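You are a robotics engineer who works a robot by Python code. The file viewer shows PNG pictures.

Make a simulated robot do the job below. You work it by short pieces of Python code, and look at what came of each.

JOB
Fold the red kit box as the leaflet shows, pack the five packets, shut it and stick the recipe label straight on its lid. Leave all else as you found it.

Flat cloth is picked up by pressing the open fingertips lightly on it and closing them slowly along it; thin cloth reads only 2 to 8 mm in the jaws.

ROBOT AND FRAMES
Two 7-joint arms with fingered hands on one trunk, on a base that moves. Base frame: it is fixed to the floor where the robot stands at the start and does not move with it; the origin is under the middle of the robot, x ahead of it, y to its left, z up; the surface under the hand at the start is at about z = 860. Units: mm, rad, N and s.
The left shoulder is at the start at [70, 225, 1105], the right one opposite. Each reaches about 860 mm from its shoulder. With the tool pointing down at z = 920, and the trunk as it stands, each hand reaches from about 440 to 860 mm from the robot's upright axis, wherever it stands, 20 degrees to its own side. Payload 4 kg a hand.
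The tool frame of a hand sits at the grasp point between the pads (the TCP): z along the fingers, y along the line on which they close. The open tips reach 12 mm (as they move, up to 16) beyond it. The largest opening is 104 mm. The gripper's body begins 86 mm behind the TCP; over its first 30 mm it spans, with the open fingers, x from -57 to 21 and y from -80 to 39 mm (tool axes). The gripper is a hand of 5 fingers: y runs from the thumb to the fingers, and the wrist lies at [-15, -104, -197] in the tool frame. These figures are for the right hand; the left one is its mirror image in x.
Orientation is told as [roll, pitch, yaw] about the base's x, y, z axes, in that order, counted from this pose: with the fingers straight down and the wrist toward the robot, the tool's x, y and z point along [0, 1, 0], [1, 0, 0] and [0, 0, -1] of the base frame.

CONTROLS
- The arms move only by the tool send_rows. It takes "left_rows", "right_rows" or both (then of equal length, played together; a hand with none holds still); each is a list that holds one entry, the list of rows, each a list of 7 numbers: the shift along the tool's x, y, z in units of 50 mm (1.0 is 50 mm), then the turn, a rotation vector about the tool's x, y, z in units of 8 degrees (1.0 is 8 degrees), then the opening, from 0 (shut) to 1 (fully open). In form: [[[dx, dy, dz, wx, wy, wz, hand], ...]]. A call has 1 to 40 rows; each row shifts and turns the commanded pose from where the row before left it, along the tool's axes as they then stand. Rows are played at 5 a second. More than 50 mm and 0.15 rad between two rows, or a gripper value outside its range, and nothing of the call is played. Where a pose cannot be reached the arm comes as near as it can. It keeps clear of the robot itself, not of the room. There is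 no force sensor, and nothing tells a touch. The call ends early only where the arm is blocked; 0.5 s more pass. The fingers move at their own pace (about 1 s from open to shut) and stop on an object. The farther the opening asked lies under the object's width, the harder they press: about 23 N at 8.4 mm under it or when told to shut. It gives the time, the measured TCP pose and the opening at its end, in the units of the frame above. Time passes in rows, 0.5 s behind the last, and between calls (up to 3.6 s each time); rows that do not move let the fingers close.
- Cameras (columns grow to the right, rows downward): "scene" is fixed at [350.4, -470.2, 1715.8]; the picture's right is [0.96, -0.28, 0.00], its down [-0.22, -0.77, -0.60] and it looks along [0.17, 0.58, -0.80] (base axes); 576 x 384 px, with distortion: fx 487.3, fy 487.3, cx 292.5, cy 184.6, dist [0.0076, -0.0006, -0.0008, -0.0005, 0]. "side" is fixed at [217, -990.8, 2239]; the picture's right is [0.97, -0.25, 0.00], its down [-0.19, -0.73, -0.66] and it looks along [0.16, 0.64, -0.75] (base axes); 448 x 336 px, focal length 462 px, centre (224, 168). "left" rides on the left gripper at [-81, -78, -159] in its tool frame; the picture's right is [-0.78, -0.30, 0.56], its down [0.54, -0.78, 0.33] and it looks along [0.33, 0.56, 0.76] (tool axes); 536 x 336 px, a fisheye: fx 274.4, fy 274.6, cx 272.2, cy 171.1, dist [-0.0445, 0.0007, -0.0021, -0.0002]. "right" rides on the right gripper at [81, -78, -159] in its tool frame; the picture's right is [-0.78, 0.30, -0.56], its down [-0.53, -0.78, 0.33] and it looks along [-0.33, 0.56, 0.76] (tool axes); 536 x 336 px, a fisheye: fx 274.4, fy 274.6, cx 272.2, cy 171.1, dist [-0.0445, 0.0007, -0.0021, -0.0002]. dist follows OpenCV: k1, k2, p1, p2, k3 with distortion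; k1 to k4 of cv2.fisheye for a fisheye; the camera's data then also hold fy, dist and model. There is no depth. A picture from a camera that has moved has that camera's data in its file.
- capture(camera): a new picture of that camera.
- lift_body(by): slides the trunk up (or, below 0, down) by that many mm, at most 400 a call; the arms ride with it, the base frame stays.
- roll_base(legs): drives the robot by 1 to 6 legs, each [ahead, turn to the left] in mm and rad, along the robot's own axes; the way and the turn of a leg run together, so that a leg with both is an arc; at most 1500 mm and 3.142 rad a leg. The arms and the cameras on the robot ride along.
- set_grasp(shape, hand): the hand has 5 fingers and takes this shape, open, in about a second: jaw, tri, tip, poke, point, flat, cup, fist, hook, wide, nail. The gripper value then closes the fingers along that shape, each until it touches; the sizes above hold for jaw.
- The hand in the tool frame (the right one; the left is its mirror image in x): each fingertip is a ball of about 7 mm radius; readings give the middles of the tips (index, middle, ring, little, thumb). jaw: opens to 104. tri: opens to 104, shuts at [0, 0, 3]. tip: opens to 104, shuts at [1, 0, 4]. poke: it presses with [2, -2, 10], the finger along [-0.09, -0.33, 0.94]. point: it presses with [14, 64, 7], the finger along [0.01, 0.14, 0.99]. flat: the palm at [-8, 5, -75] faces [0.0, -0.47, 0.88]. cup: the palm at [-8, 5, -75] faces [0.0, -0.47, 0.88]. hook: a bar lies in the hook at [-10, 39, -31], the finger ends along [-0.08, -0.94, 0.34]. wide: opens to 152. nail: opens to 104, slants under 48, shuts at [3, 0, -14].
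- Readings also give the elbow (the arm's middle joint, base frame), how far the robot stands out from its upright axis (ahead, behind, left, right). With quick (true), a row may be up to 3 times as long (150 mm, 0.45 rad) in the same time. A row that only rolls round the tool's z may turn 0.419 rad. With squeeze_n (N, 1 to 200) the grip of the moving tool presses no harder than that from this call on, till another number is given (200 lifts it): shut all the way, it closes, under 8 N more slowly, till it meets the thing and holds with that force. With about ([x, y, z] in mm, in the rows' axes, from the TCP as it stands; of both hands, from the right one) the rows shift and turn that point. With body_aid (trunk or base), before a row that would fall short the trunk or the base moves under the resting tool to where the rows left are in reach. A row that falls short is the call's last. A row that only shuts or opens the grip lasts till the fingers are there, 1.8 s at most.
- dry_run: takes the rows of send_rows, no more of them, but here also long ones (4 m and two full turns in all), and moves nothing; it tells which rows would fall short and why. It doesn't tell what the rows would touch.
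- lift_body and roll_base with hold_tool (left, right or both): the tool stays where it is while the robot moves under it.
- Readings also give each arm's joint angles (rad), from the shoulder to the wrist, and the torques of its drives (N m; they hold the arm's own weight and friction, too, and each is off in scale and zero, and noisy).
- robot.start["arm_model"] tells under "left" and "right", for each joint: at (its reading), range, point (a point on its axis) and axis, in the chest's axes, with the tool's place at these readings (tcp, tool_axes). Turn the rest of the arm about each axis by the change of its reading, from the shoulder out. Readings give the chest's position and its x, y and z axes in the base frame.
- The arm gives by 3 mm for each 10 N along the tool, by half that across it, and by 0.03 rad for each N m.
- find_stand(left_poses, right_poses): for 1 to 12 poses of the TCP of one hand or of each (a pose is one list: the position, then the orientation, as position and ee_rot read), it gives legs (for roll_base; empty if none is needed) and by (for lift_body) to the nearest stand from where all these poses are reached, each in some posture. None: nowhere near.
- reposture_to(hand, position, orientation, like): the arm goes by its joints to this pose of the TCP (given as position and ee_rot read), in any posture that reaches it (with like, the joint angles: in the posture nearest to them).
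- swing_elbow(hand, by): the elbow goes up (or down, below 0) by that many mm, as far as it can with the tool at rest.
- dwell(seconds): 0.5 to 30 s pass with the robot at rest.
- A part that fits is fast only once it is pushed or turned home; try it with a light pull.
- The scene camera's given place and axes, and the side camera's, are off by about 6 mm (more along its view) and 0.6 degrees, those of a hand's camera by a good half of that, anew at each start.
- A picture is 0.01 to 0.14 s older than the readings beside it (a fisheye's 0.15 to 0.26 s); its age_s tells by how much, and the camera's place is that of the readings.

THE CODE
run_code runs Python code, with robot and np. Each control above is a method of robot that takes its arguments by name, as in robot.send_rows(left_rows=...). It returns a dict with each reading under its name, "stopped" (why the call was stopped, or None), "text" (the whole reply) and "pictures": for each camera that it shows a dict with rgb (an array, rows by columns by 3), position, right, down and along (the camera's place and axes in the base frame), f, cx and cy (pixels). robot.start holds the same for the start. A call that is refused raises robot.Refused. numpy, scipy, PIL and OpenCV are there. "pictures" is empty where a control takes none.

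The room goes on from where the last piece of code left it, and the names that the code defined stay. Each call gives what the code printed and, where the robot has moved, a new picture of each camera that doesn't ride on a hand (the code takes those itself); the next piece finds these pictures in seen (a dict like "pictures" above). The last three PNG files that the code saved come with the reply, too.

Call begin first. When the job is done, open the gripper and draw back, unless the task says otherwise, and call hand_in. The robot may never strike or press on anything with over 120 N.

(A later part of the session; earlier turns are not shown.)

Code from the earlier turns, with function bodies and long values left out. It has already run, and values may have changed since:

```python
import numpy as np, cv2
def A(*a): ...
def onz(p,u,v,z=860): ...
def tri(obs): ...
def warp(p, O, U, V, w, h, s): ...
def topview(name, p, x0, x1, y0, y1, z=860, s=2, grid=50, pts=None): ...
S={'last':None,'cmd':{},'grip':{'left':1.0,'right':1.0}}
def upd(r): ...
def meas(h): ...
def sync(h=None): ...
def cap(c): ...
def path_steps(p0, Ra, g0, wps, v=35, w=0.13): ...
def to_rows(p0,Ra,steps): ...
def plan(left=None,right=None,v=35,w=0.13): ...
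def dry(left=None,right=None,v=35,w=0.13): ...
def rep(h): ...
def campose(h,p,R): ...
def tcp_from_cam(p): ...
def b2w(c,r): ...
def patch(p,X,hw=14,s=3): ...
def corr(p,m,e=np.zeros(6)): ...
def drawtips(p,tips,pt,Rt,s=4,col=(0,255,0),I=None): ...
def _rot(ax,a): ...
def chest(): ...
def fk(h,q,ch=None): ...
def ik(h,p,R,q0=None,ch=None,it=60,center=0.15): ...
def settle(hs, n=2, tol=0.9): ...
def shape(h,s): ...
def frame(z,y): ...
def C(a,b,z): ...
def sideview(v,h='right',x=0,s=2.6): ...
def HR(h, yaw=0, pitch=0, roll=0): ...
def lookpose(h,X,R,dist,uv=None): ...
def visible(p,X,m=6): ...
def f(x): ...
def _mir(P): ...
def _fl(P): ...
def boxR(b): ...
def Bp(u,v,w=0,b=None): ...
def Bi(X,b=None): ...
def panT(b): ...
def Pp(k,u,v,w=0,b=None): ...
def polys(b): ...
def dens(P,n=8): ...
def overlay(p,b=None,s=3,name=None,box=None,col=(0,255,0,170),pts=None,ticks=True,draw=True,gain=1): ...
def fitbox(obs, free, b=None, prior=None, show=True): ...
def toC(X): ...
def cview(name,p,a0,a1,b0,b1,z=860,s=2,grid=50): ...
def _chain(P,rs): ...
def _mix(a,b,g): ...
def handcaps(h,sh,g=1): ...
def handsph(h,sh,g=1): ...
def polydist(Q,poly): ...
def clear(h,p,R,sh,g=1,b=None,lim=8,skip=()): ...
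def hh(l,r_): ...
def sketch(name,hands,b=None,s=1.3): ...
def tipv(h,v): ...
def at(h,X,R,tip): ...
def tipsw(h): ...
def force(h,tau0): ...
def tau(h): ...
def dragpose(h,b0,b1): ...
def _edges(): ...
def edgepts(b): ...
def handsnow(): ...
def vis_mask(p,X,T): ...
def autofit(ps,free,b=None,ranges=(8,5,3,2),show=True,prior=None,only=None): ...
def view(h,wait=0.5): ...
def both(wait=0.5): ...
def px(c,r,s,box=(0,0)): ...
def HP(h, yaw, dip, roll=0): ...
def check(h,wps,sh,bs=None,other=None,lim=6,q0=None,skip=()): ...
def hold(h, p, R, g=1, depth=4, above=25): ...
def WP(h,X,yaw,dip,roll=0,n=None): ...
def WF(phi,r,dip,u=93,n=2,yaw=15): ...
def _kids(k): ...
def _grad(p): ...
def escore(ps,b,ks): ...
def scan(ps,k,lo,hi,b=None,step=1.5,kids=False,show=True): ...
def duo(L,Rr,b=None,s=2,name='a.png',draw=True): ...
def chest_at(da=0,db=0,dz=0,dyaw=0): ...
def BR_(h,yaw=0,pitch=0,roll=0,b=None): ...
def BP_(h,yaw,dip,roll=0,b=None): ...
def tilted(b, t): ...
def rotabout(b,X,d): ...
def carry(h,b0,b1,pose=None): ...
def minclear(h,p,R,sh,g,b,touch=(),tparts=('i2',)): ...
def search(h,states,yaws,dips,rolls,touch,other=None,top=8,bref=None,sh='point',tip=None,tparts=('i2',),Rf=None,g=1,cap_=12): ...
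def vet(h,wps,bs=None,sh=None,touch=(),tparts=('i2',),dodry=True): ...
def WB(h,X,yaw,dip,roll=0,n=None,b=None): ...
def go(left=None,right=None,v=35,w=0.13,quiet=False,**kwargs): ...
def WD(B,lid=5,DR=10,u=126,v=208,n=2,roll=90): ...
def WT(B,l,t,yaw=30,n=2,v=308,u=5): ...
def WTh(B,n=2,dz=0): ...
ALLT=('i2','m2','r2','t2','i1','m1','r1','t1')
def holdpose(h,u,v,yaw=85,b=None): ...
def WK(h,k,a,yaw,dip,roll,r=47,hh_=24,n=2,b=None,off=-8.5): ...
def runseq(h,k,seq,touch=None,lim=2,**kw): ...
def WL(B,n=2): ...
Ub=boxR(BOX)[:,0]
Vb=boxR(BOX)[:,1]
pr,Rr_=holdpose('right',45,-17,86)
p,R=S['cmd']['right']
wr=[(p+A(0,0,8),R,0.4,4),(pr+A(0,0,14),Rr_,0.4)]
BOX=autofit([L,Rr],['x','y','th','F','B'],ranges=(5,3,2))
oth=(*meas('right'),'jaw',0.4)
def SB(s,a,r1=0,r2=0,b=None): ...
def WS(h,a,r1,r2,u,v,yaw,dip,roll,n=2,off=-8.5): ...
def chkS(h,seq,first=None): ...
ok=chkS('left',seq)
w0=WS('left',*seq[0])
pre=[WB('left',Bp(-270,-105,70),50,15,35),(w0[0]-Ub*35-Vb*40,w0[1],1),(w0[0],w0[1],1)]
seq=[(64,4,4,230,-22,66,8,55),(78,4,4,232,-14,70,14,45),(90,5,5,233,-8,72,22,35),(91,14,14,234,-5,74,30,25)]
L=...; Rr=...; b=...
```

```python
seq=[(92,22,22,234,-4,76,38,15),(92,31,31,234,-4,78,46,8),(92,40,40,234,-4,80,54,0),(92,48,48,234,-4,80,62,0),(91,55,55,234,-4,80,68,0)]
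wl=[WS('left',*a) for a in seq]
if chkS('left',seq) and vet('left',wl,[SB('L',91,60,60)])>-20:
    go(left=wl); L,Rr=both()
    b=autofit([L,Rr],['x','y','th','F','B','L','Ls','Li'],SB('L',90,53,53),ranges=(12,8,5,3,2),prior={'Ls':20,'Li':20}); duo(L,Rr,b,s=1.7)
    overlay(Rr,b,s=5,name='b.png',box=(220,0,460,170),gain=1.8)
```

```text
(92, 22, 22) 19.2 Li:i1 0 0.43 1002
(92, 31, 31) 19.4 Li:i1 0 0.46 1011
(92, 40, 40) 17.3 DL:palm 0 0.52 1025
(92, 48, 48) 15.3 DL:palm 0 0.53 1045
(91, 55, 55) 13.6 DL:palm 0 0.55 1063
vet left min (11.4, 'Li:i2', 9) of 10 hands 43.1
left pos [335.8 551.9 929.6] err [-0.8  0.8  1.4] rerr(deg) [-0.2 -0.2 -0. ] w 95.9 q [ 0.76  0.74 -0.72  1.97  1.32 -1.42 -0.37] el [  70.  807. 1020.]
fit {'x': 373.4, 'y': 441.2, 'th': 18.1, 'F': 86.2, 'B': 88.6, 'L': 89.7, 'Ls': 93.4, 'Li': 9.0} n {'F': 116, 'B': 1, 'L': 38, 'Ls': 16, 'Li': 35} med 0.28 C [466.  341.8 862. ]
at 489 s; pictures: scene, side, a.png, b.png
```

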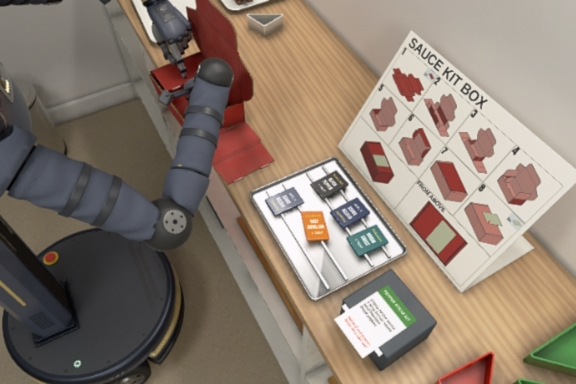

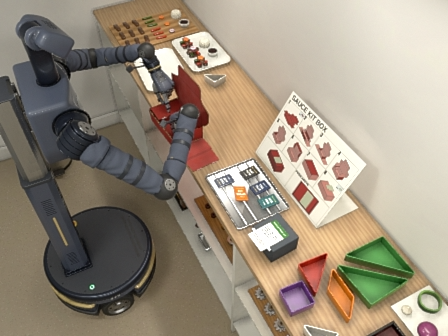

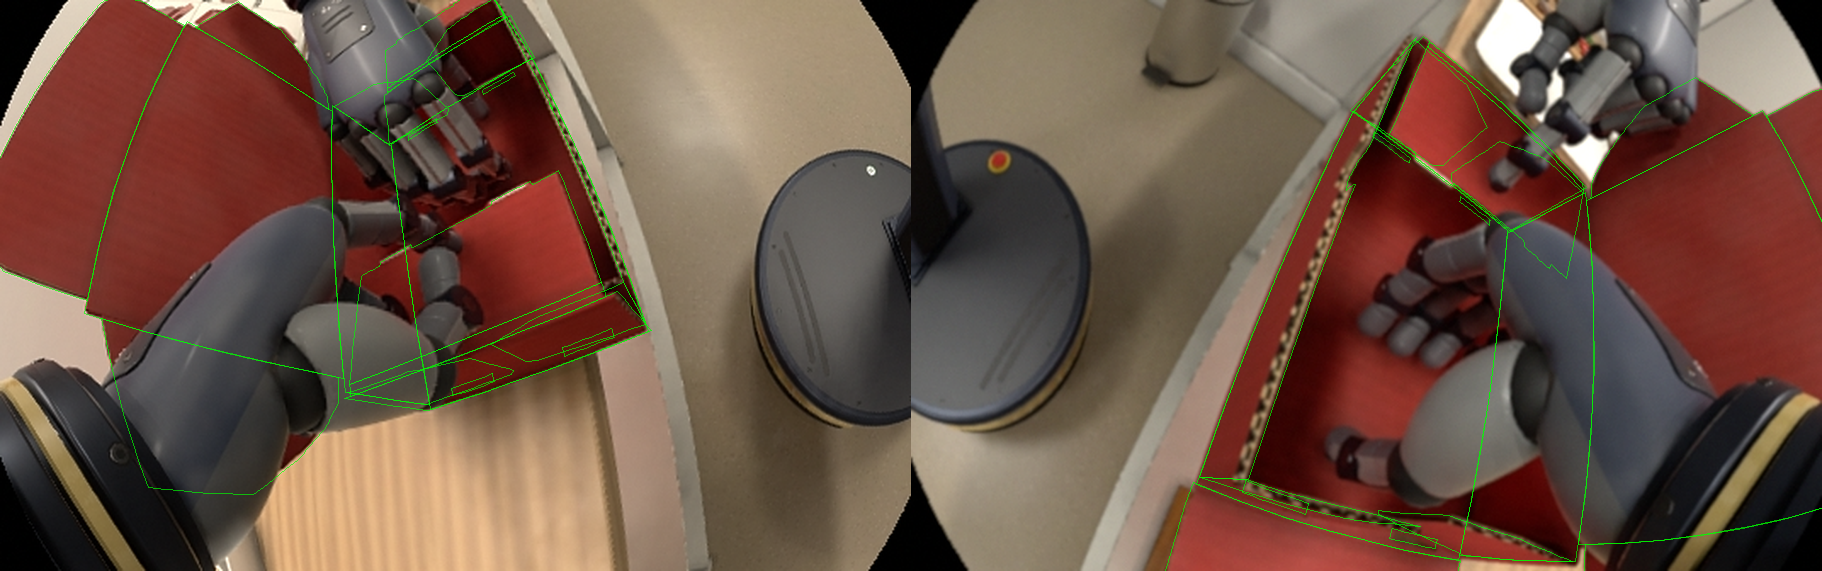

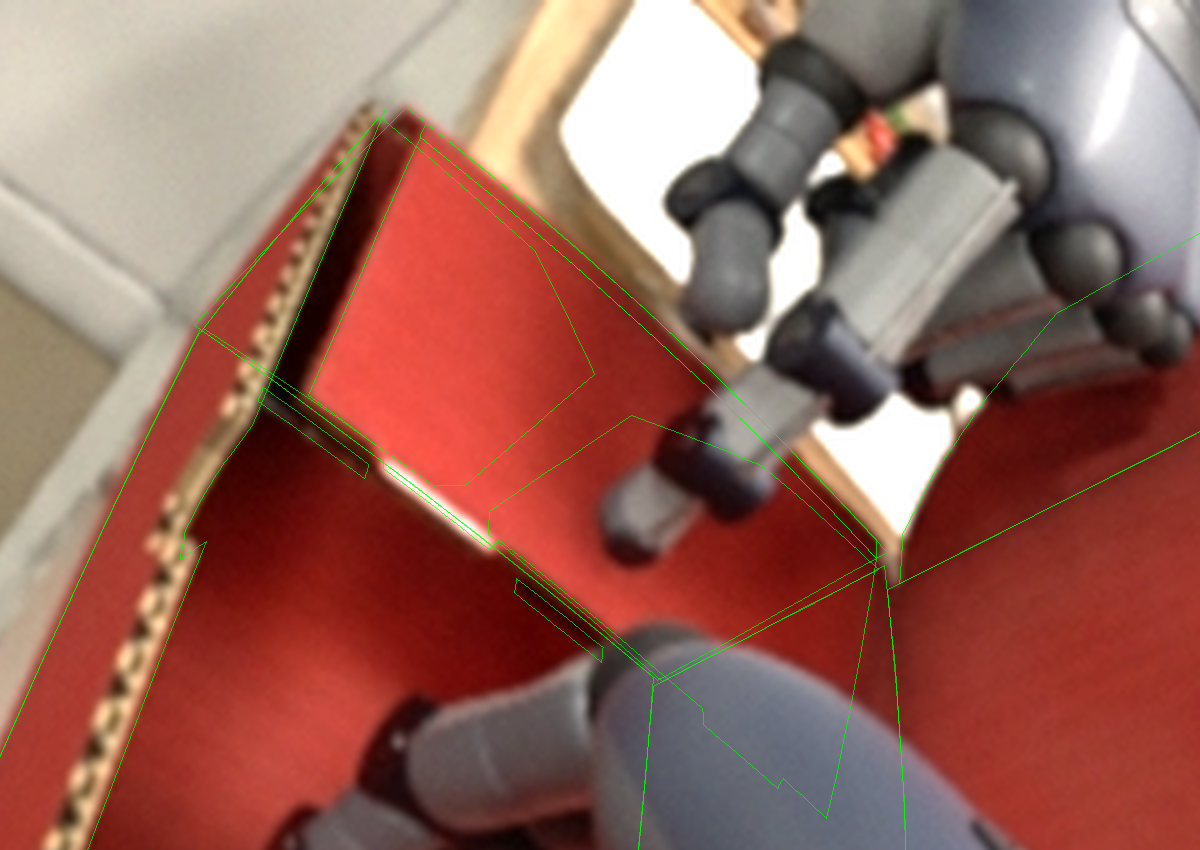

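```python
BOX.update({k:b[k] for k in('x','y','th','F','B')})
wl=[WS('left',90,75,5,234,-4,80,62,0),WS('left',86,60,3,234,-4,78,54,0),WS('left',76,50,0,234,-4,76,46,0),WS('left',62,45,0,234,-6,74,38,10),WS('left',52,35,0,234,-8,72,30,20),WS('left',40,25,0,234,-10,70,25,30)]
go(left=wl); L,Rr=both()
best=max(((escore([L,Rr],SB('L',a,r,2),['L','Ls','Li']),a,r) for a in range(50,76,2) for r in range(40,85,3)))
print(best); BOX=autofit([L,Rr],['x','y','th','F','B','L','Ls','Li'],SB('L',best[1],best[2],2),ranges=(5,3,2),prior={'Li':8}); duo(L,Rr,s=1.7)
```

```text
left pos [260.3 651.8 913.7] err [-1.2  1.4 -1.1] rerr(deg) [ 0.2 -0.1 -0.1] w 0.0 q [-0.36  0.94  0.15  1.97  2.13 -0.81 -0.82] el [-166.  814. 1007.]
(np.float64(40.32141104806499), 62, 61)
fit {'x': 372.9, 'y': 441.5, 'th': 18.2, 'F': 86.3, 'B': 88.2, 'L': 63.0, 'Ls': 64.9, 'Li': -2.1} n {'F': 118, 'B': 1, 'L': 43, 'Ls': 28, 'Li': 58} med 0.25 C [465.6 342.2 862. ]
at 492 s; pictures: scene, side, a.png
```

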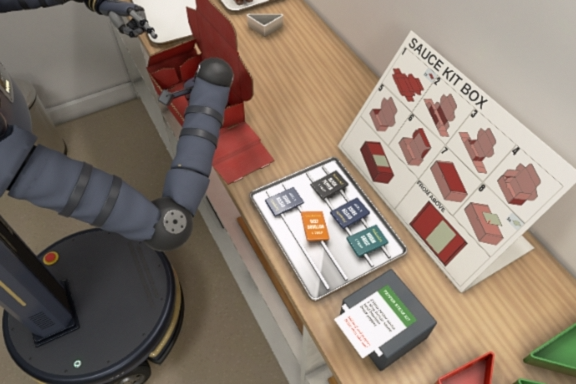

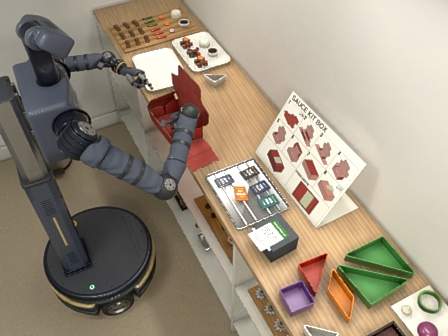

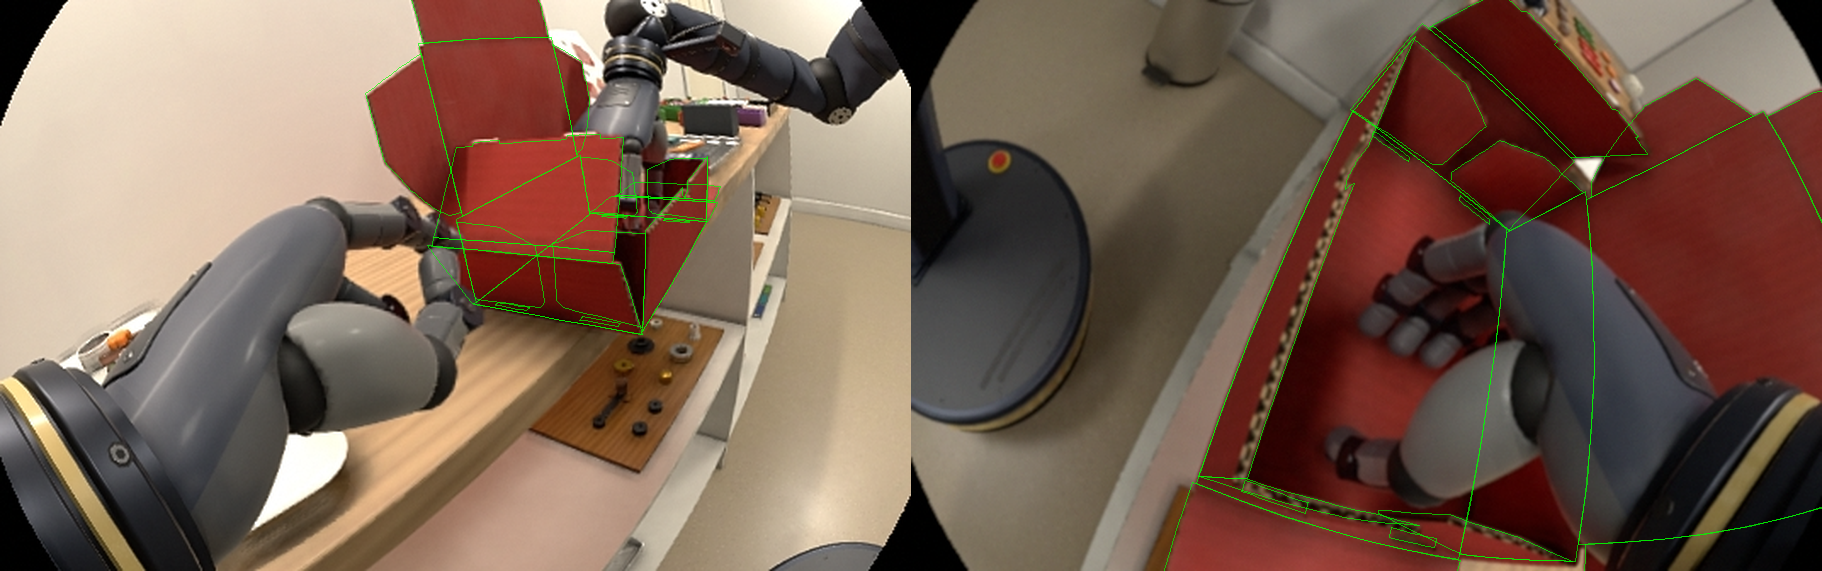

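```python
BOX['Li']=0; BOX['Ls']=63
p,R=S['cmd']['left']; go(left=(p-Ub*25+A(0,0,55),R,1),quiet=True); shape('left','jaw')
def WJ(h,a,r1,r2,r,ht,v=-12,n=2,extra=0,pitch=None,g=None):
    s='L' if h=='left' else 'R'; sg=-1 if h=='left' else 1; b=SB(s,a,r1,r2)
    T=Pp(s,sg*(108.5+ht),v,-8,b); I=Pp(s+'i',sg*(183+r),v,-8-extra,b); d=Bi(I)-Bi(T)
    pi=np.degrees(np.arctan2(d[2],-sg*d[0])) if pitch is None else pitch
    gg=(np.linalg.norm(d)-15)/104 if g is None else g
    R=BR_(h,90,pi); return (T-R@A(0,-8-52*gg,3),R,float(gg),n),b,pi
JT=('i2','m2','r2','t2')
def chkJ(h,seq):
    s='L' if h=='left' else 'R'; o='right' if h=='left' else 'left'; q=None; ok=True; W=[]
    for a,kw in seq:
        w,b,pi=WJ(h,*a,**kw); c=minclear(h,w[0],w[1],'jaw',round(max(w[2],0),2),b,(s,s+'i'),JT); q,ep,er,mg,pts=ik(h,w[0],w[1],q,it=30)
        me=(w[0],w[1],'jaw',round(max(w[2],0),2)); ot=(*meas(o),S['last'][o+'_shape'],S['grip'][o]); d=hh(me,ot) if h=='left' else hh(ot,me)
        print(a,'pitch',round(pi),'g',round(w[2],2),round(c[0],1),c[1],'ik',round(ep),round(mg,2),d); W.append(w)
    return W
seqJ=[((52,63,0,50,45),dict(pitch=44,g=1)),((63,63,0,50,45),dict(pitch=44,g=1)),((78,63,0,50,45),dict(pitch=44,g=1)),((90,63,0,50,45),dict(pitch=44,g=1)),
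((90,63,0,50,45),{}),((90,88,3,50,45),{}),((90,92,20,49,45),{}),((90,92,38,47,44),{}),((90,92,54,44,42),{}),((90,92,68,41,38),{}),((90,92,78,38,35),{}),((90,90,90,36,33),{})]
WJs=chkJ('left',seqJ)
sketch('a.png',[('left',*WJs[1][:2],'jaw',1),('right',*meas('right'),'jaw',0.4)],SB('L',63,63,0))
sketch('b.png',[('left',*WJs[7][:2],'jaw',WJs[7][2]),('right',*meas('right'),'jaw',0.4)],SB('L',90,92,38))
```

```text
(52, 63, 0, 50, 45) pitch 44 g 1.0 -4.0 L:t1 ik 0 0.73 (58.1, 'm2', 'm0')
(63, 63, 0, 50, 45) pitch 44 g 1.0 0.3 L:t1 ik 0 0.71 (53.7, 'm2', 'palm')
(78, 63, 0, 50, 45) pitch 44 g 1.0 4.8 L:t1 ik 0 0.7 (46.0, 'm2', 'palm')
(90, 63, 0, 50, 45) pitch 44 g 1.0 5.3 FL:t2 ik 0 0.69 (38.9, 'm2', 'palm')
(90, 63, 0, 50, 45) pitch 46 g 0.61 5.2 FL:t2 ik 0 0.73 (60.3, 'm2', 'm0')
(90, 88, 3, 50, 45) pitch 26 g 0.54 4.8 FL:t2 ik 0 0.63 (45.1, 'm2', 'm0')
(90, 92, 20, 49, 45) pitch 11 g 0.47 3.1 L:t1 ik 0 0.59 (42.1, 'm1', 'm0')
(90, 92, 38, 47, 44) pitch 0 g 0.39 0.7 L:t1 ik 0 0.59 (39.5, 'm0', 'm0')
(90, 92, 54, 44, 42) pitch -7 g 0.29 -1.2 L:t1 ik 0 0.6 (40.1, 'm0', 'm0')
(90, 92, 68, 41, 38) pitch -9 g 0.2 -0.8 L:t1 ik 0 0.6 (45.4, 'm0', 'm0')
(90, 92, 78, 38, 35) pitch -6 g 0.13 0.8 L:t1 ik 0 0.59 (52.7, 'm0', 'm0')
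(90, 90, 90, 36, 33) pitch -1 g 0.07 1.5 FL:i2 ik 0 0.59 (60.2, 'm0', 'm0')
at 494 s; pictures: scene, side, a.png, b.png
```

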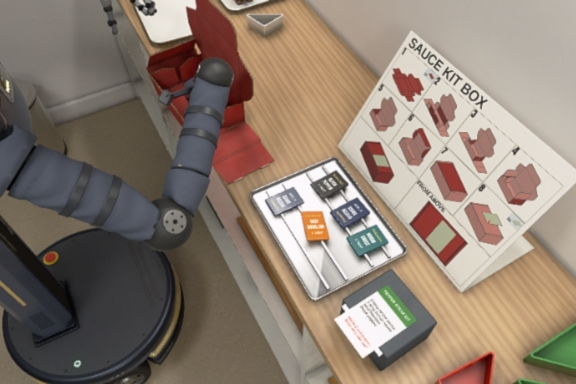

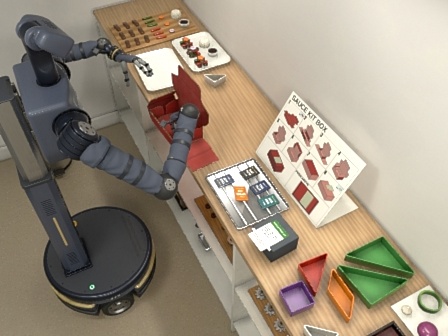

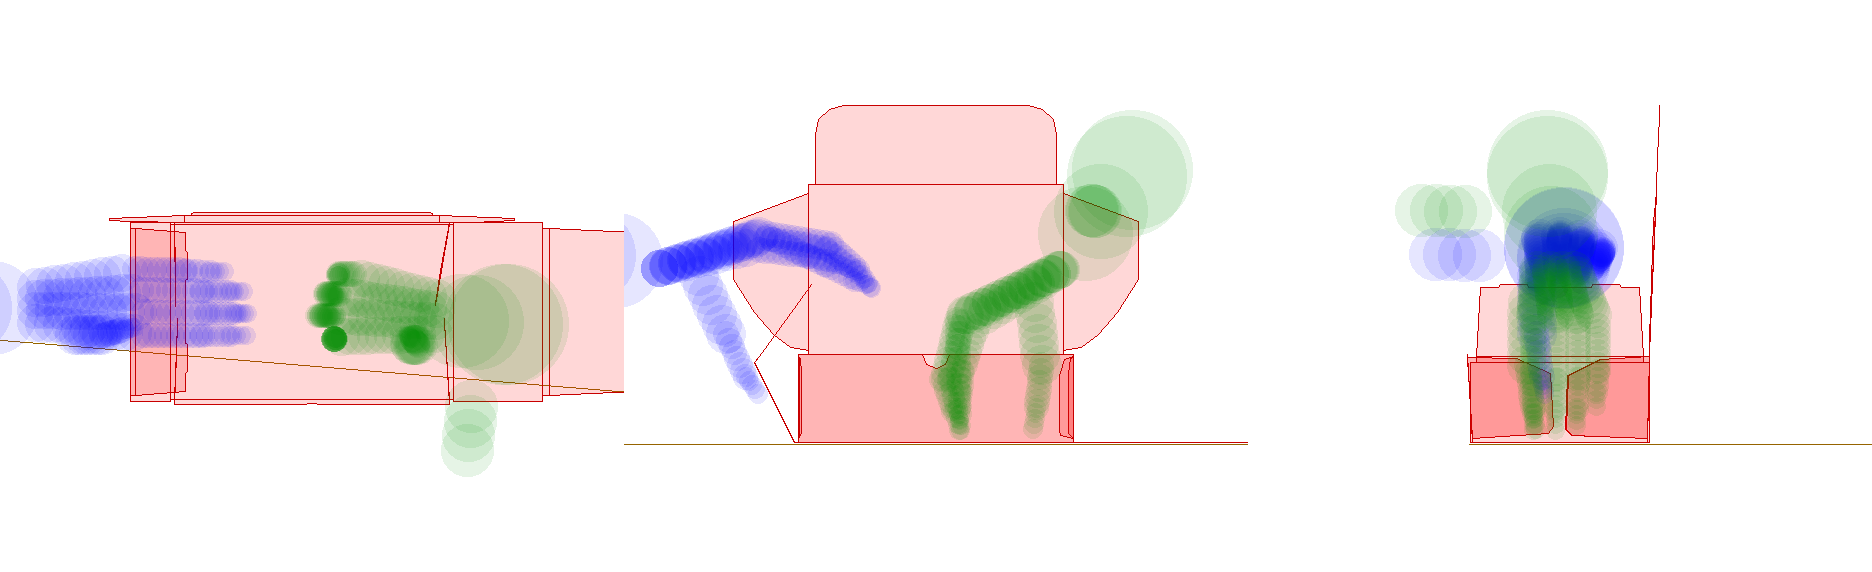

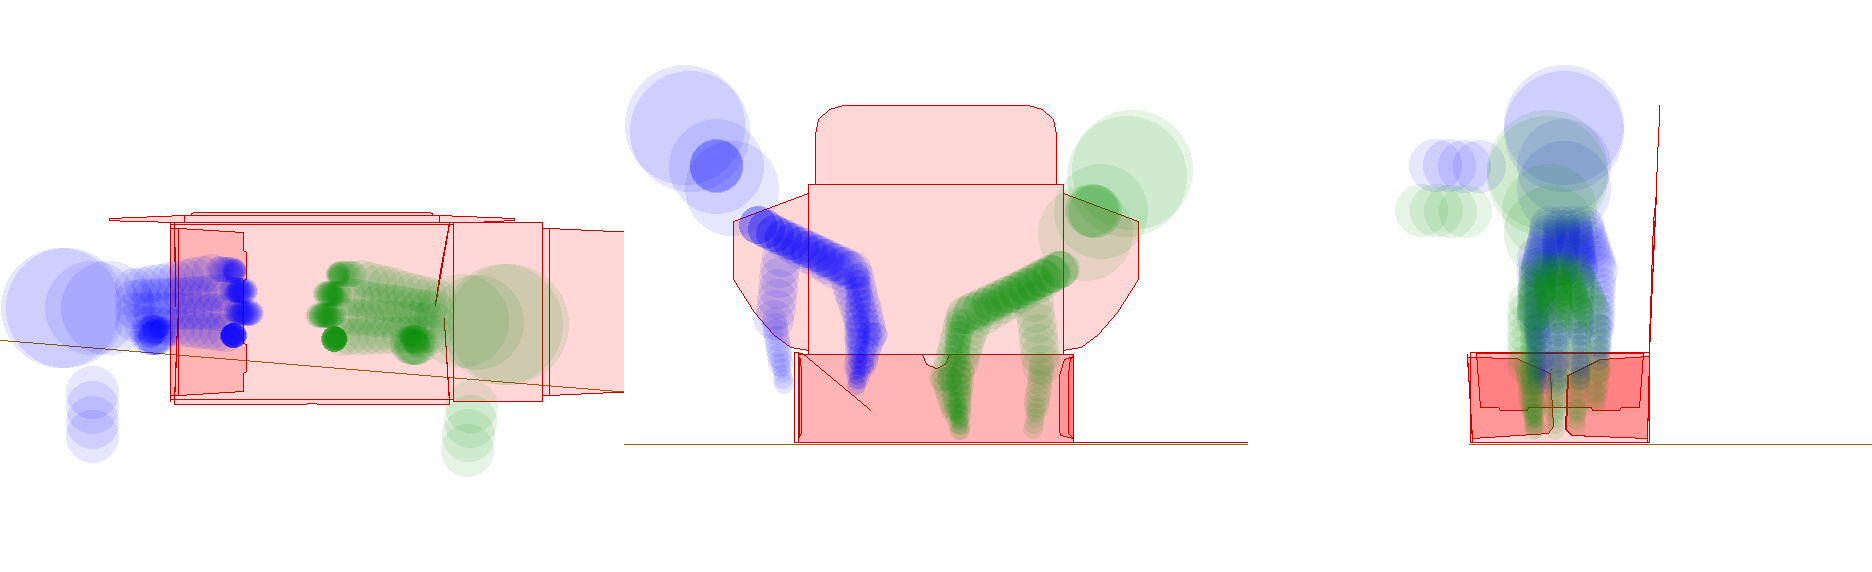

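```python
w0=WJs[0]; pre=[(w0[0]-Ub*30+A(0,0,45),w0[1],1),(w0[0]-Ub*8+A(0,0,6),w0[1],1)]
if vet('left',pre)>2:
    go(left=pre); settle('left'); go(left=WJs[1:4]); settle('left'); print(Bi(tipsw('left')).round(1))
    w=WJs[4]; go(left=[(w[0],w[1],w[2],5)]+WJs[5:8]); L,Rr=both(); print(Bi(tipsw('left')).round(1))
    b=autofit([L,Rr],['x','y','th','F','B','L','Ls','Li'],SB('L',90,92,38),ranges=(12,8,5,3,2),prior={'Ls':20,'Li':20}); duo(L,Rr,b,s=1.7)
    overlay(Rr,b,s=5,name='b.png',box=(220,0,460,170),gain=1.8)
```

```text
vet left min (4.4, 'Li:i1', 11) of 12 hands 72.0
left pos [327.7 543.9 942.9] err [0.4 2.2 0.5] rerr(deg) [ 0.1  0.1 -0.1] w 96.8 q [ 0.27  0.71 -0.29  1.78  2.06 -1.15 -1.24] el [-24. 783. 954.]
left pos [336.7 507.9 950.2] err [-1.2 -1.5 -0.6] rerr(deg) [ 0.1  0.1 -0.2] w 102.2 q [ 0.31  0.66 -0.35  1.83  1.98 -1.09 -1.16] el [-11. 776. 948.]
[[ -29.6  -17.2  128.4]
 [ -29.9    0.2  127.2]
 [ -31.3   17.5  131.5]
 [ -47.1   32.1  142.3]
 [-115.9  -12.4   49.1]]
left pos [334.9 521.5 909.4] err [ 1.  -0.2  0.3] rerr(deg) [-0.1 -0.5 -0.2] w 61.3 q [ 0.74  0.7  -0.77  1.92  1.38 -1.36 -0.56] el [  74.  798. 1009.]
[[ -56.5  -17.1   44.5]
 [ -58.9   -0.9   44.9]
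 [ -55.7   16.1   47.1]
 [ -47.6   30.7   59.8]
 [-124.   -11.8   43.1]]
fit {'x': 372.8, 'y': 440.6, 'th': 18.3, 'F': 87.2, 'B': 88.6, 'L': 83.9, 'Ls': 11.5, 'Li': 142.1} n {'F': 118, 'B': 1, 'L': 20, 'Ls': 0, 'Li': 22} med 0.26 C [465.4 341.4 862. ]
at 509 s; pictures: scene, side, a.png, b.png
```

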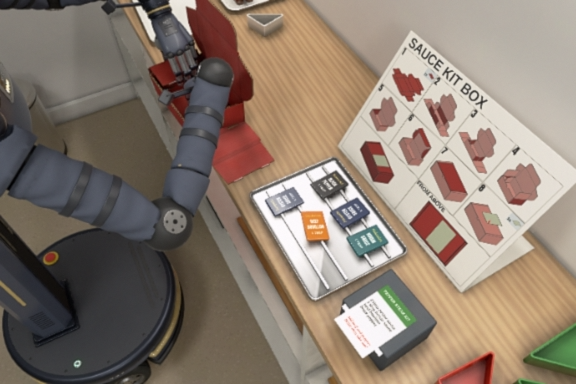

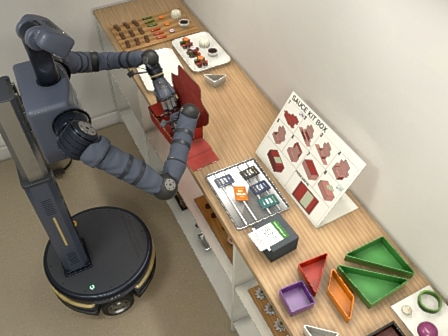

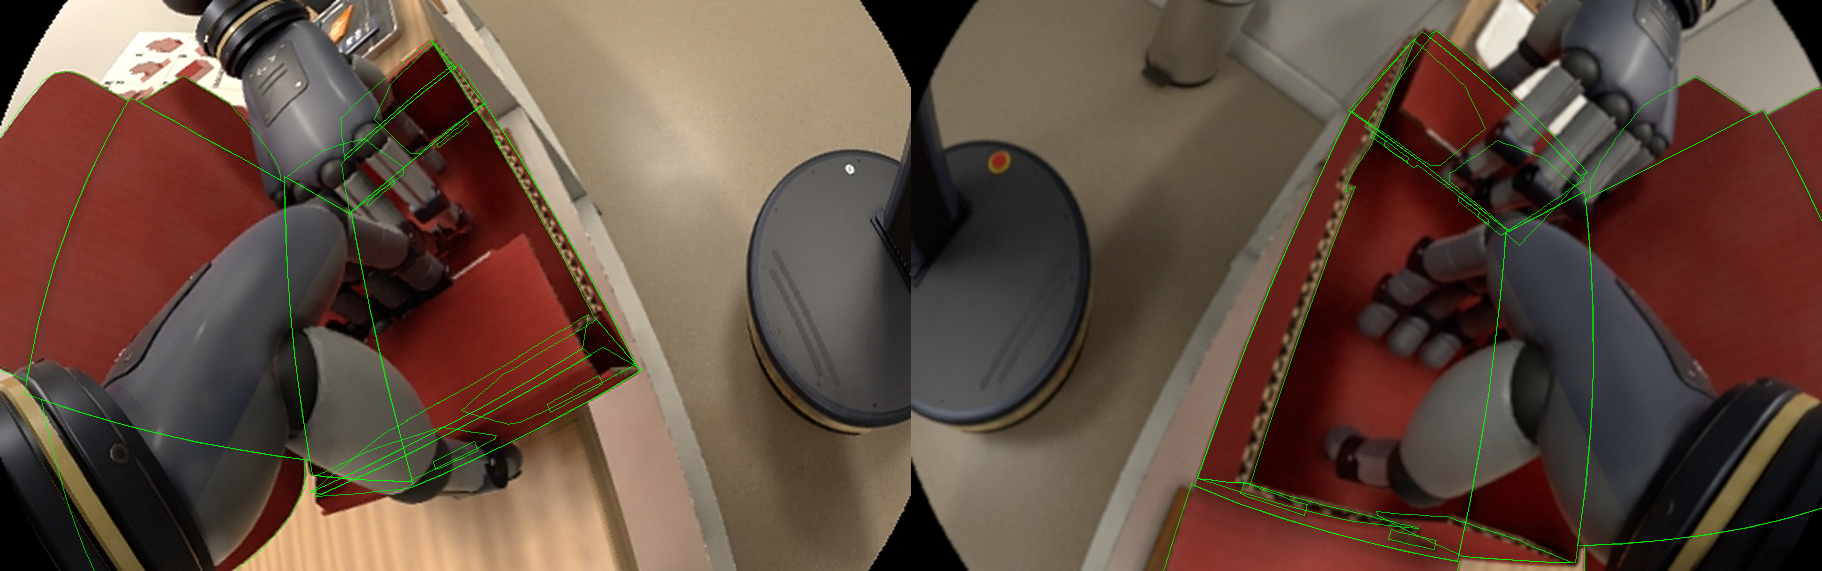

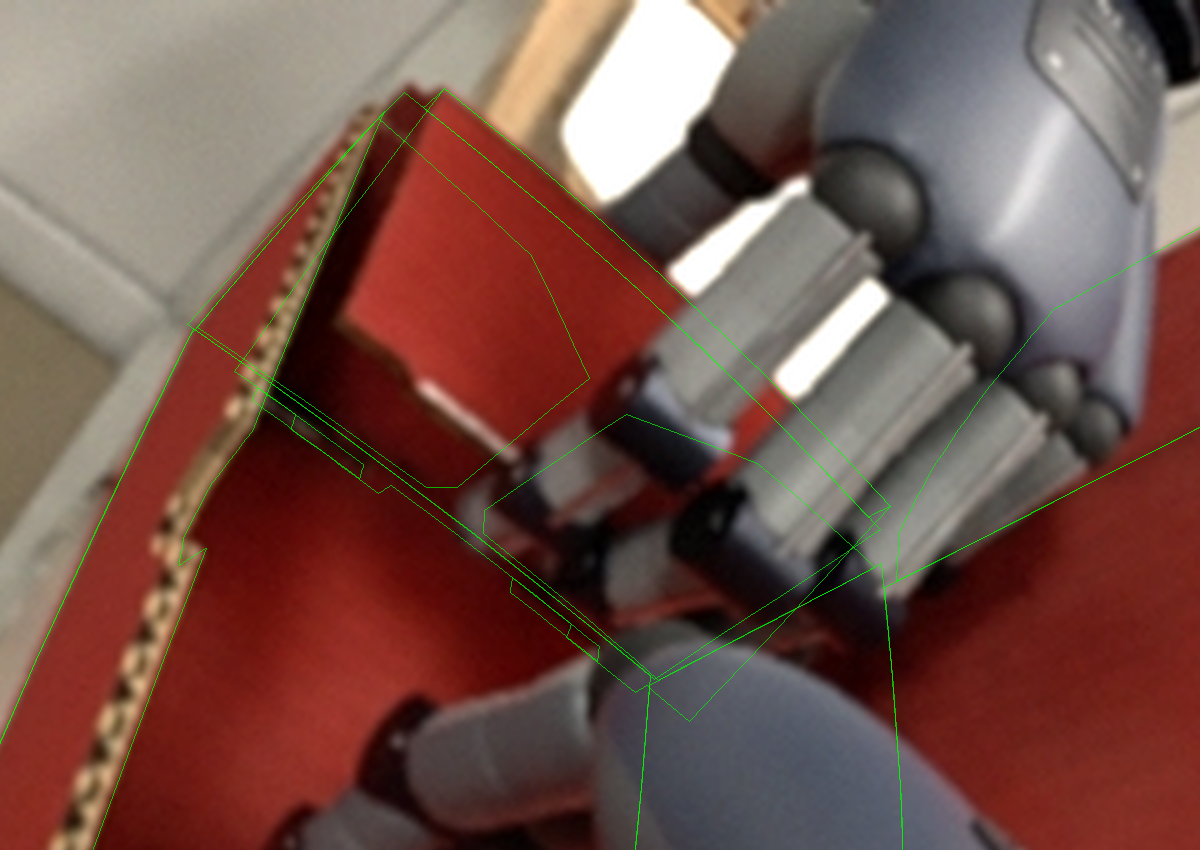

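```python
ob=[(L,'Li',-248.3,-61,*px(525,235,1.7)),(Rr,'Li',-248.3,-61,*px(342,314,5,(220,0))),(Rr,'L',-177,-68.5,*px(410,84,5,(220,0))),(Rr,'Li',-251,-46,*px(423,385,5,(220,0))),(L,'Li',-251,-46,*px(490,253,1.7))]
b=fitbox(ob,['L','Ls','Li'],SB('L',75,92,20))
b=autofit([L,Rr],['L','Ls','Li'],b,ranges=(3,2),prior={'Ls':10,'Li':10})
overlay(Rr,b,s=5,name='b.png',box=(220,0,460,170),gain=1.8); overlay(L,b,s=5,name='a.png',box=(170,100,410,320),gain=1.6)
t,Rk=panT(b)['Li']; print((tipsw('left')-t)@Rk, Bi(Pp('Li',-248,0,0,b)),Bi(Pp('L',-177,0,0,b)), S['last']['left_fingertips'])
```

```text
{'L': 75.2, 'Ls': 83.0, 'Li': 30.2} res [ 0.3 -0.3  0.9 -0.1 -0.1 -1.  -1.  -0.4  1.7 -0.9]
fit {'L': 74.9, 'Ls': 83.5, 'Li': 28.9} n {'L': 16, 'Ls': 9, 'Li': 28} med 0.48 C [465.6 342.2 862. ]
[[-249.726  -17.125   15.465]
 [-247.254   -0.918   15.386]
 [-250.201   16.055   12.845]
 [-256.563   30.736   -0.844]
 [-182.983  -11.765   25.452]] [-56.241  -0.     60.072] [-126.293   -0.      66.149] [[-6.0, 31.9, 3.1], [10.2, 29.4, 2.8], [27.2, 32.6, 0.8], [42.0, 40.7, -11.8], [-0.9, -35.6, 4.0]]
at 509 s; pictures: b.png, a.png
```

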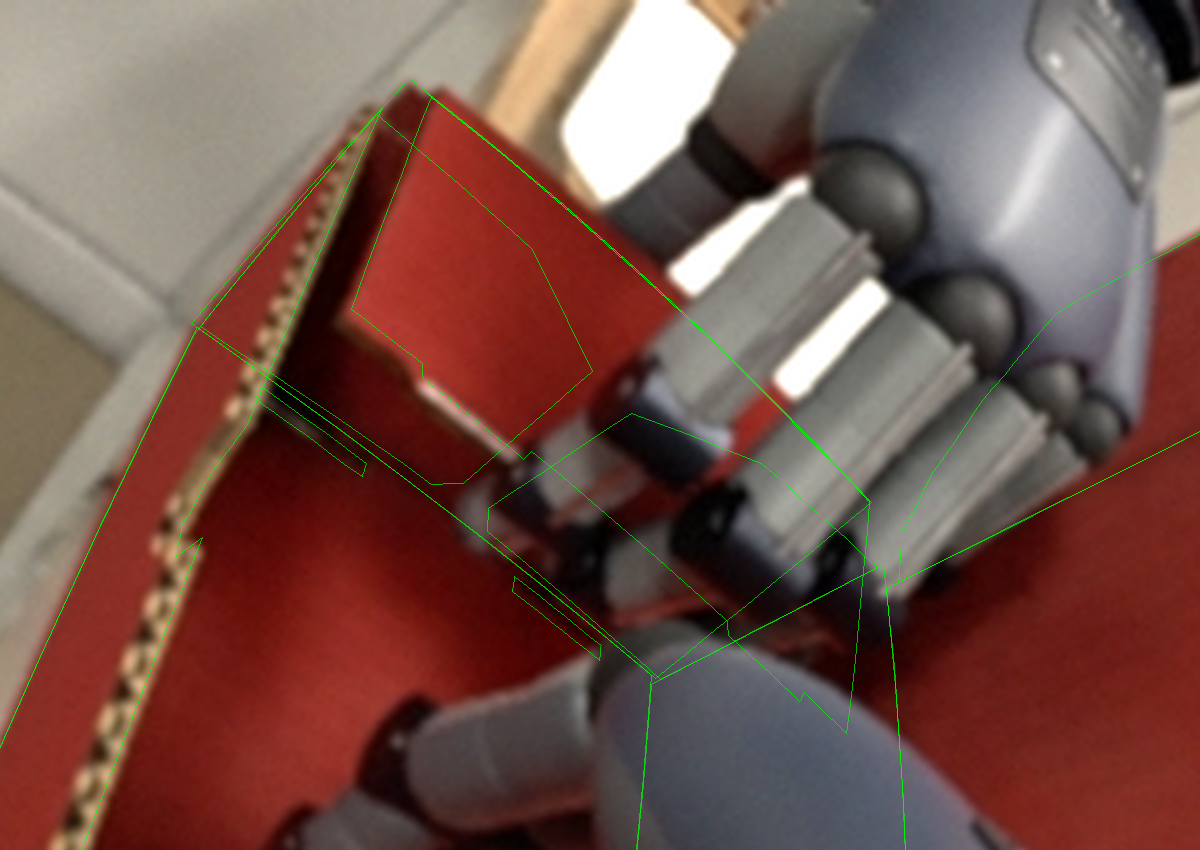

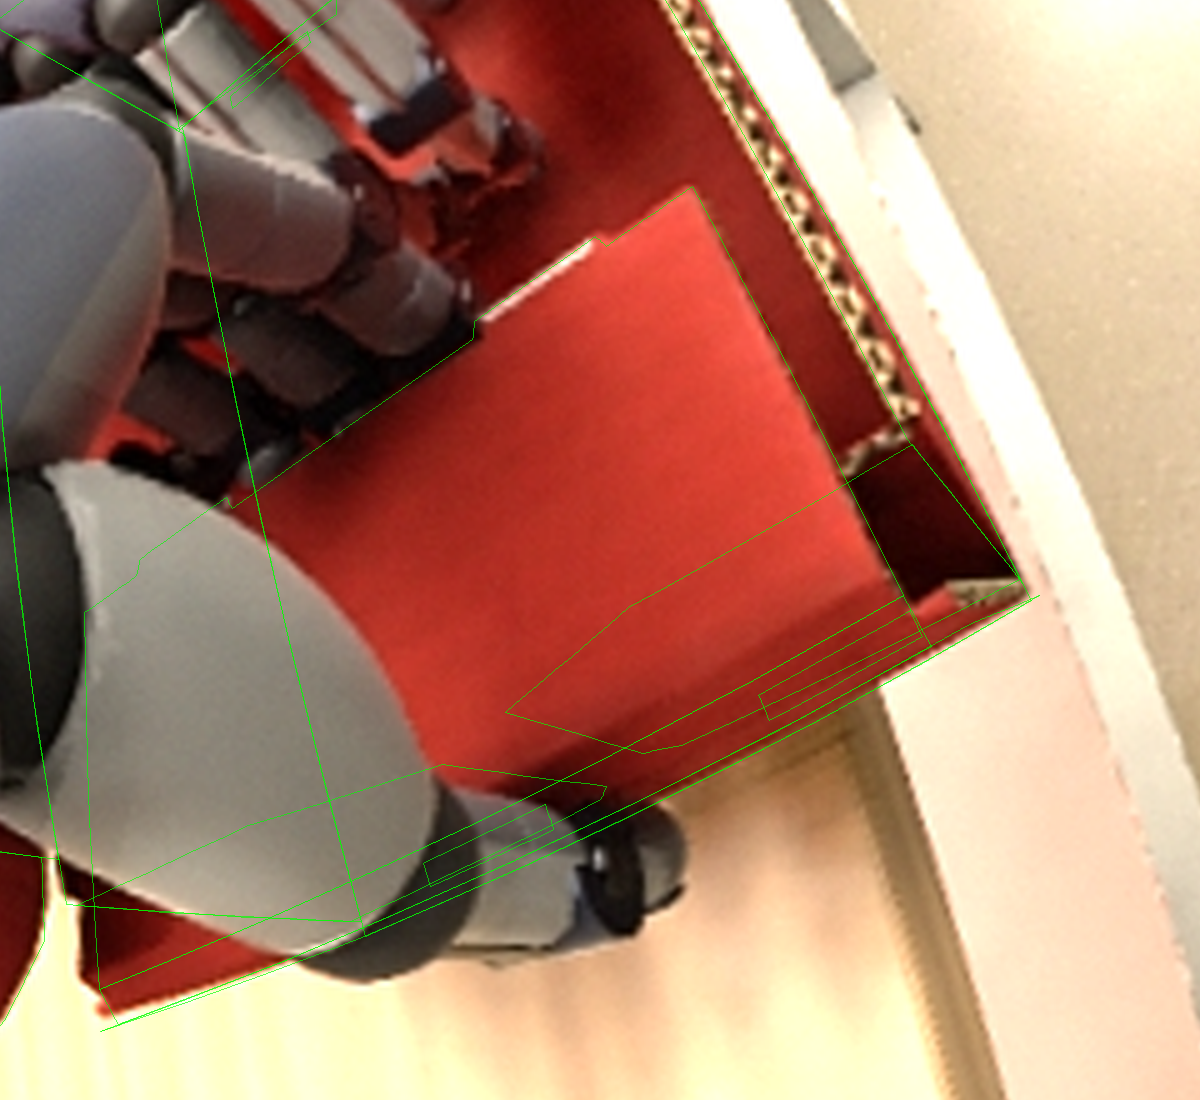

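```python
def WP2(h,pitch,g,ht=52,push=0,v=-12,n=2,a=90):
    s='L' if h=='left' else 'R'; sg=-1 if h=='left' else 1
    T=Pp(s,sg*(108.5+ht),v,-8+push,SB(s,a,0,0)); R=BR_(h,90,pitch); return (T-R@A(0,-8-52*g,3),R,float(g),n)
p,R=S['cmd']['left']
go(left=[(p+Ub*8,R,0.75,3),(p+Ub*14+A(0,0,5),R,1,3),(p+Ub*14+A(0,0,5),R,1,2)],quiet=True)
go(left=[WP2('left',25,1,48,0,a=68,n=4),WP2('left',55,1,48,0,a=66,n=4)]); L,Rr=both()
best=max(((escore([L,Rr],SB('L',a,r,r2),['L','Ls','Li']),a,r,r2) for a in range(58,82,2) for r in range(45,85,5) for r2 in range(0,31,5)))
print(best); b=autofit([L,Rr],['x','y','th','L','Ls','Li'],SB('L',*best[1:]),ranges=(4,3,2),prior={'Li':8,'Ls':8}); duo(L,Rr,b,s=1.7)
```

```text
left pos [329.9 536.2 957.3] err [0.7 0.3 3.8] rerr(deg) [ 0.1 -0.  -0.1] w 103.8 q [ 0.21  0.63 -0.23  1.74  2.19 -1.17 -1.36] el [-31. 763. 934.]
(np.float64(40.31106302275719), 64, 80, 20)
fit {'x': 373.1, 'y': 441.9, 'th': 18.3, 'L': 64.4, 'Ls': 74.2, 'Li': 26.8} n {'L': 43, 'Ls': 6, 'Li': 46} med 0.27 C [466.  342.6 862. ]
at 514 s; pictures: scene, side, a.png
```

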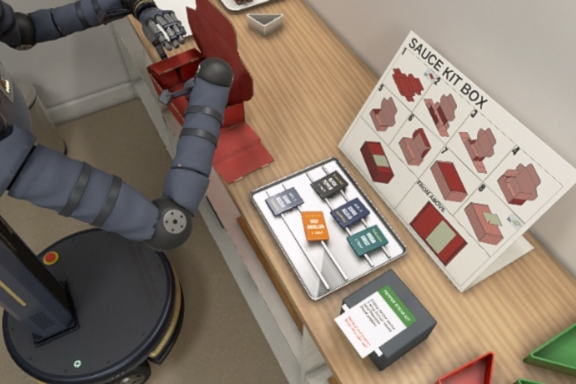

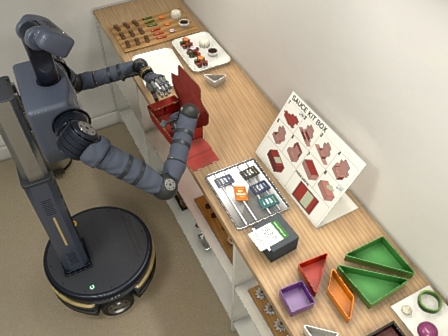

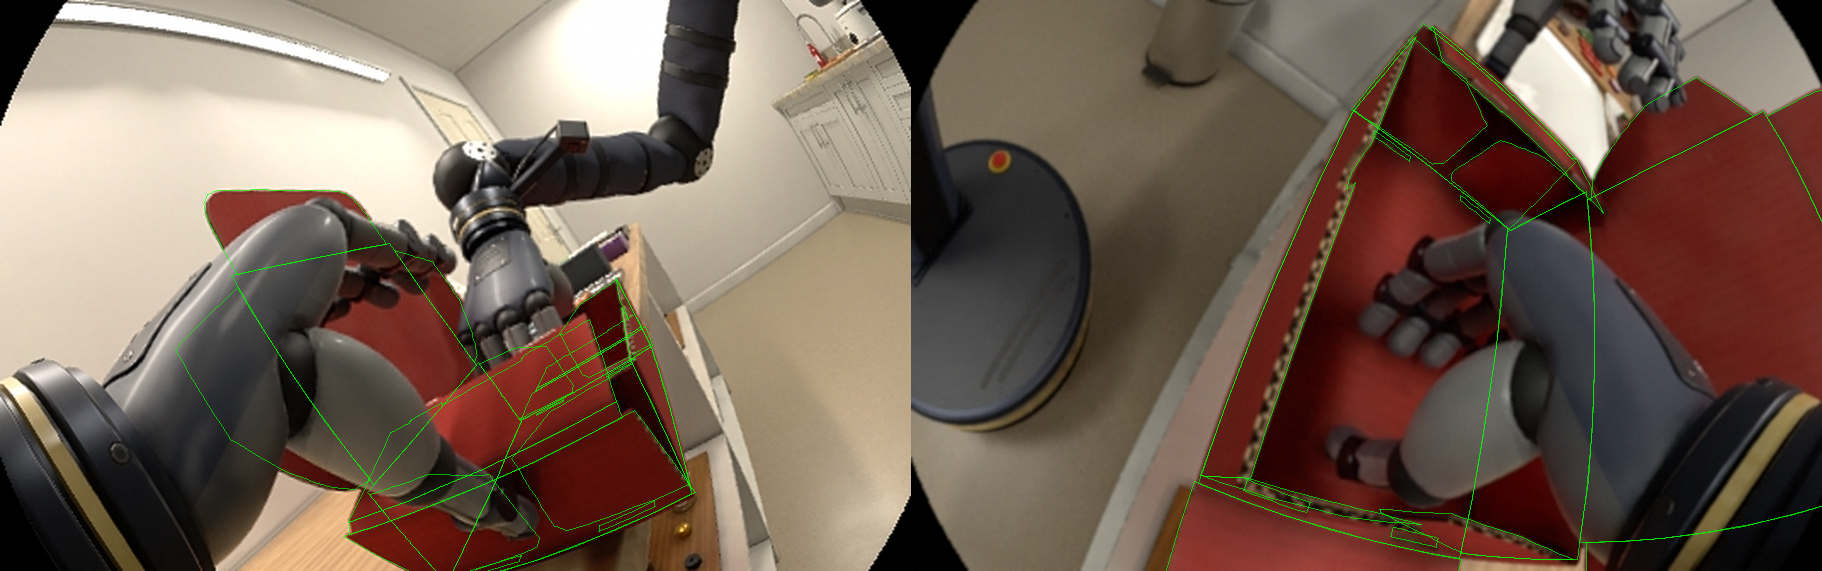

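```python
BOX=b
go(left=[WP2('left',55,0.35,50,0,a=64,n=8)],quiet=True); upd(robot.dwell(seconds=0.8))
go(left=[WP2('left',48,0.35,52,0,a=78,n=3),WP2('left',42,0.35,52,3,n=3)]); print(Bi(tipsw('left')).round(1))
go(left=[WP2('left',25,0.35,52,3,n=4),WP2('left',10,0.35,51,3,n=4),WP2('left',-3,0.35,49,2,n=4)]); L,Rr=both(); print(Bi(tipsw('left')).round(1))
best=max(((escore([L,Rr],SB('L',a,92,r2),['L','Ls','Li']),a,92,r2) for a in range(82,95,2) for r2 in range(20,70,2)))
print(best); b=autofit([L,Rr],['x','y','th','L','Ls','Li'],SB('L',*best[1:]),ranges=(4,3,2),prior={'Li':5,'Ls':5})
overlay(Rr,b,s=5,name='b.png',box=(220,0,460,170),gain=1.8); overlay(L,b,s=5,name='a.png',box=(170,100,410,320),gain=1.6)
```

```text
left pos [333.3 530.4 935.3] err [1.7 1.1 1.5] rerr(deg) [-0.2  0.1  0. ] w 38.1 q [ 0.3   0.71 -0.35  1.79  2.01 -1.11 -1.21] el [-19. 785. 956.]
[[ -75.1  -16.1   86.8]
 [ -75.1    0.3   87.2]
 [ -77.6   17.1   90.6]
 [ -83.7   32.4  101.4]
 [-114.3  -10.8   52.7]]
left pos [335.8 522.  914.6] err [1.7 0.2 2. ] rerr(deg) [-0.2 -0.2 -0.1] w 36.2 q [ 0.8   0.69 -0.82  1.92  1.37 -1.4  -0.51] el [  88.  797. 1018.]
[[ -63.2  -16.6   46.9]
 [ -62.8   -0.2   47.2]
 [ -62.1   16.6   51.4]
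 [ -58.7   31.9   63.4]
 [-114.   -10.2   51.2]]
(np.float64(20.787113490040156), 92, 92, 34)
fit {'x': 373.6, 'y': 440.9, 'th': 18.2, 'L': 90.9, 'Ls': 94.0, 'Li': 32.7} n {'L': 24, 'Ls': 13, 'Li': 25} med 0.41 C [466.2 341.5 862. ]
at 523 s; pictures: scene, side, b.png, a.png
```

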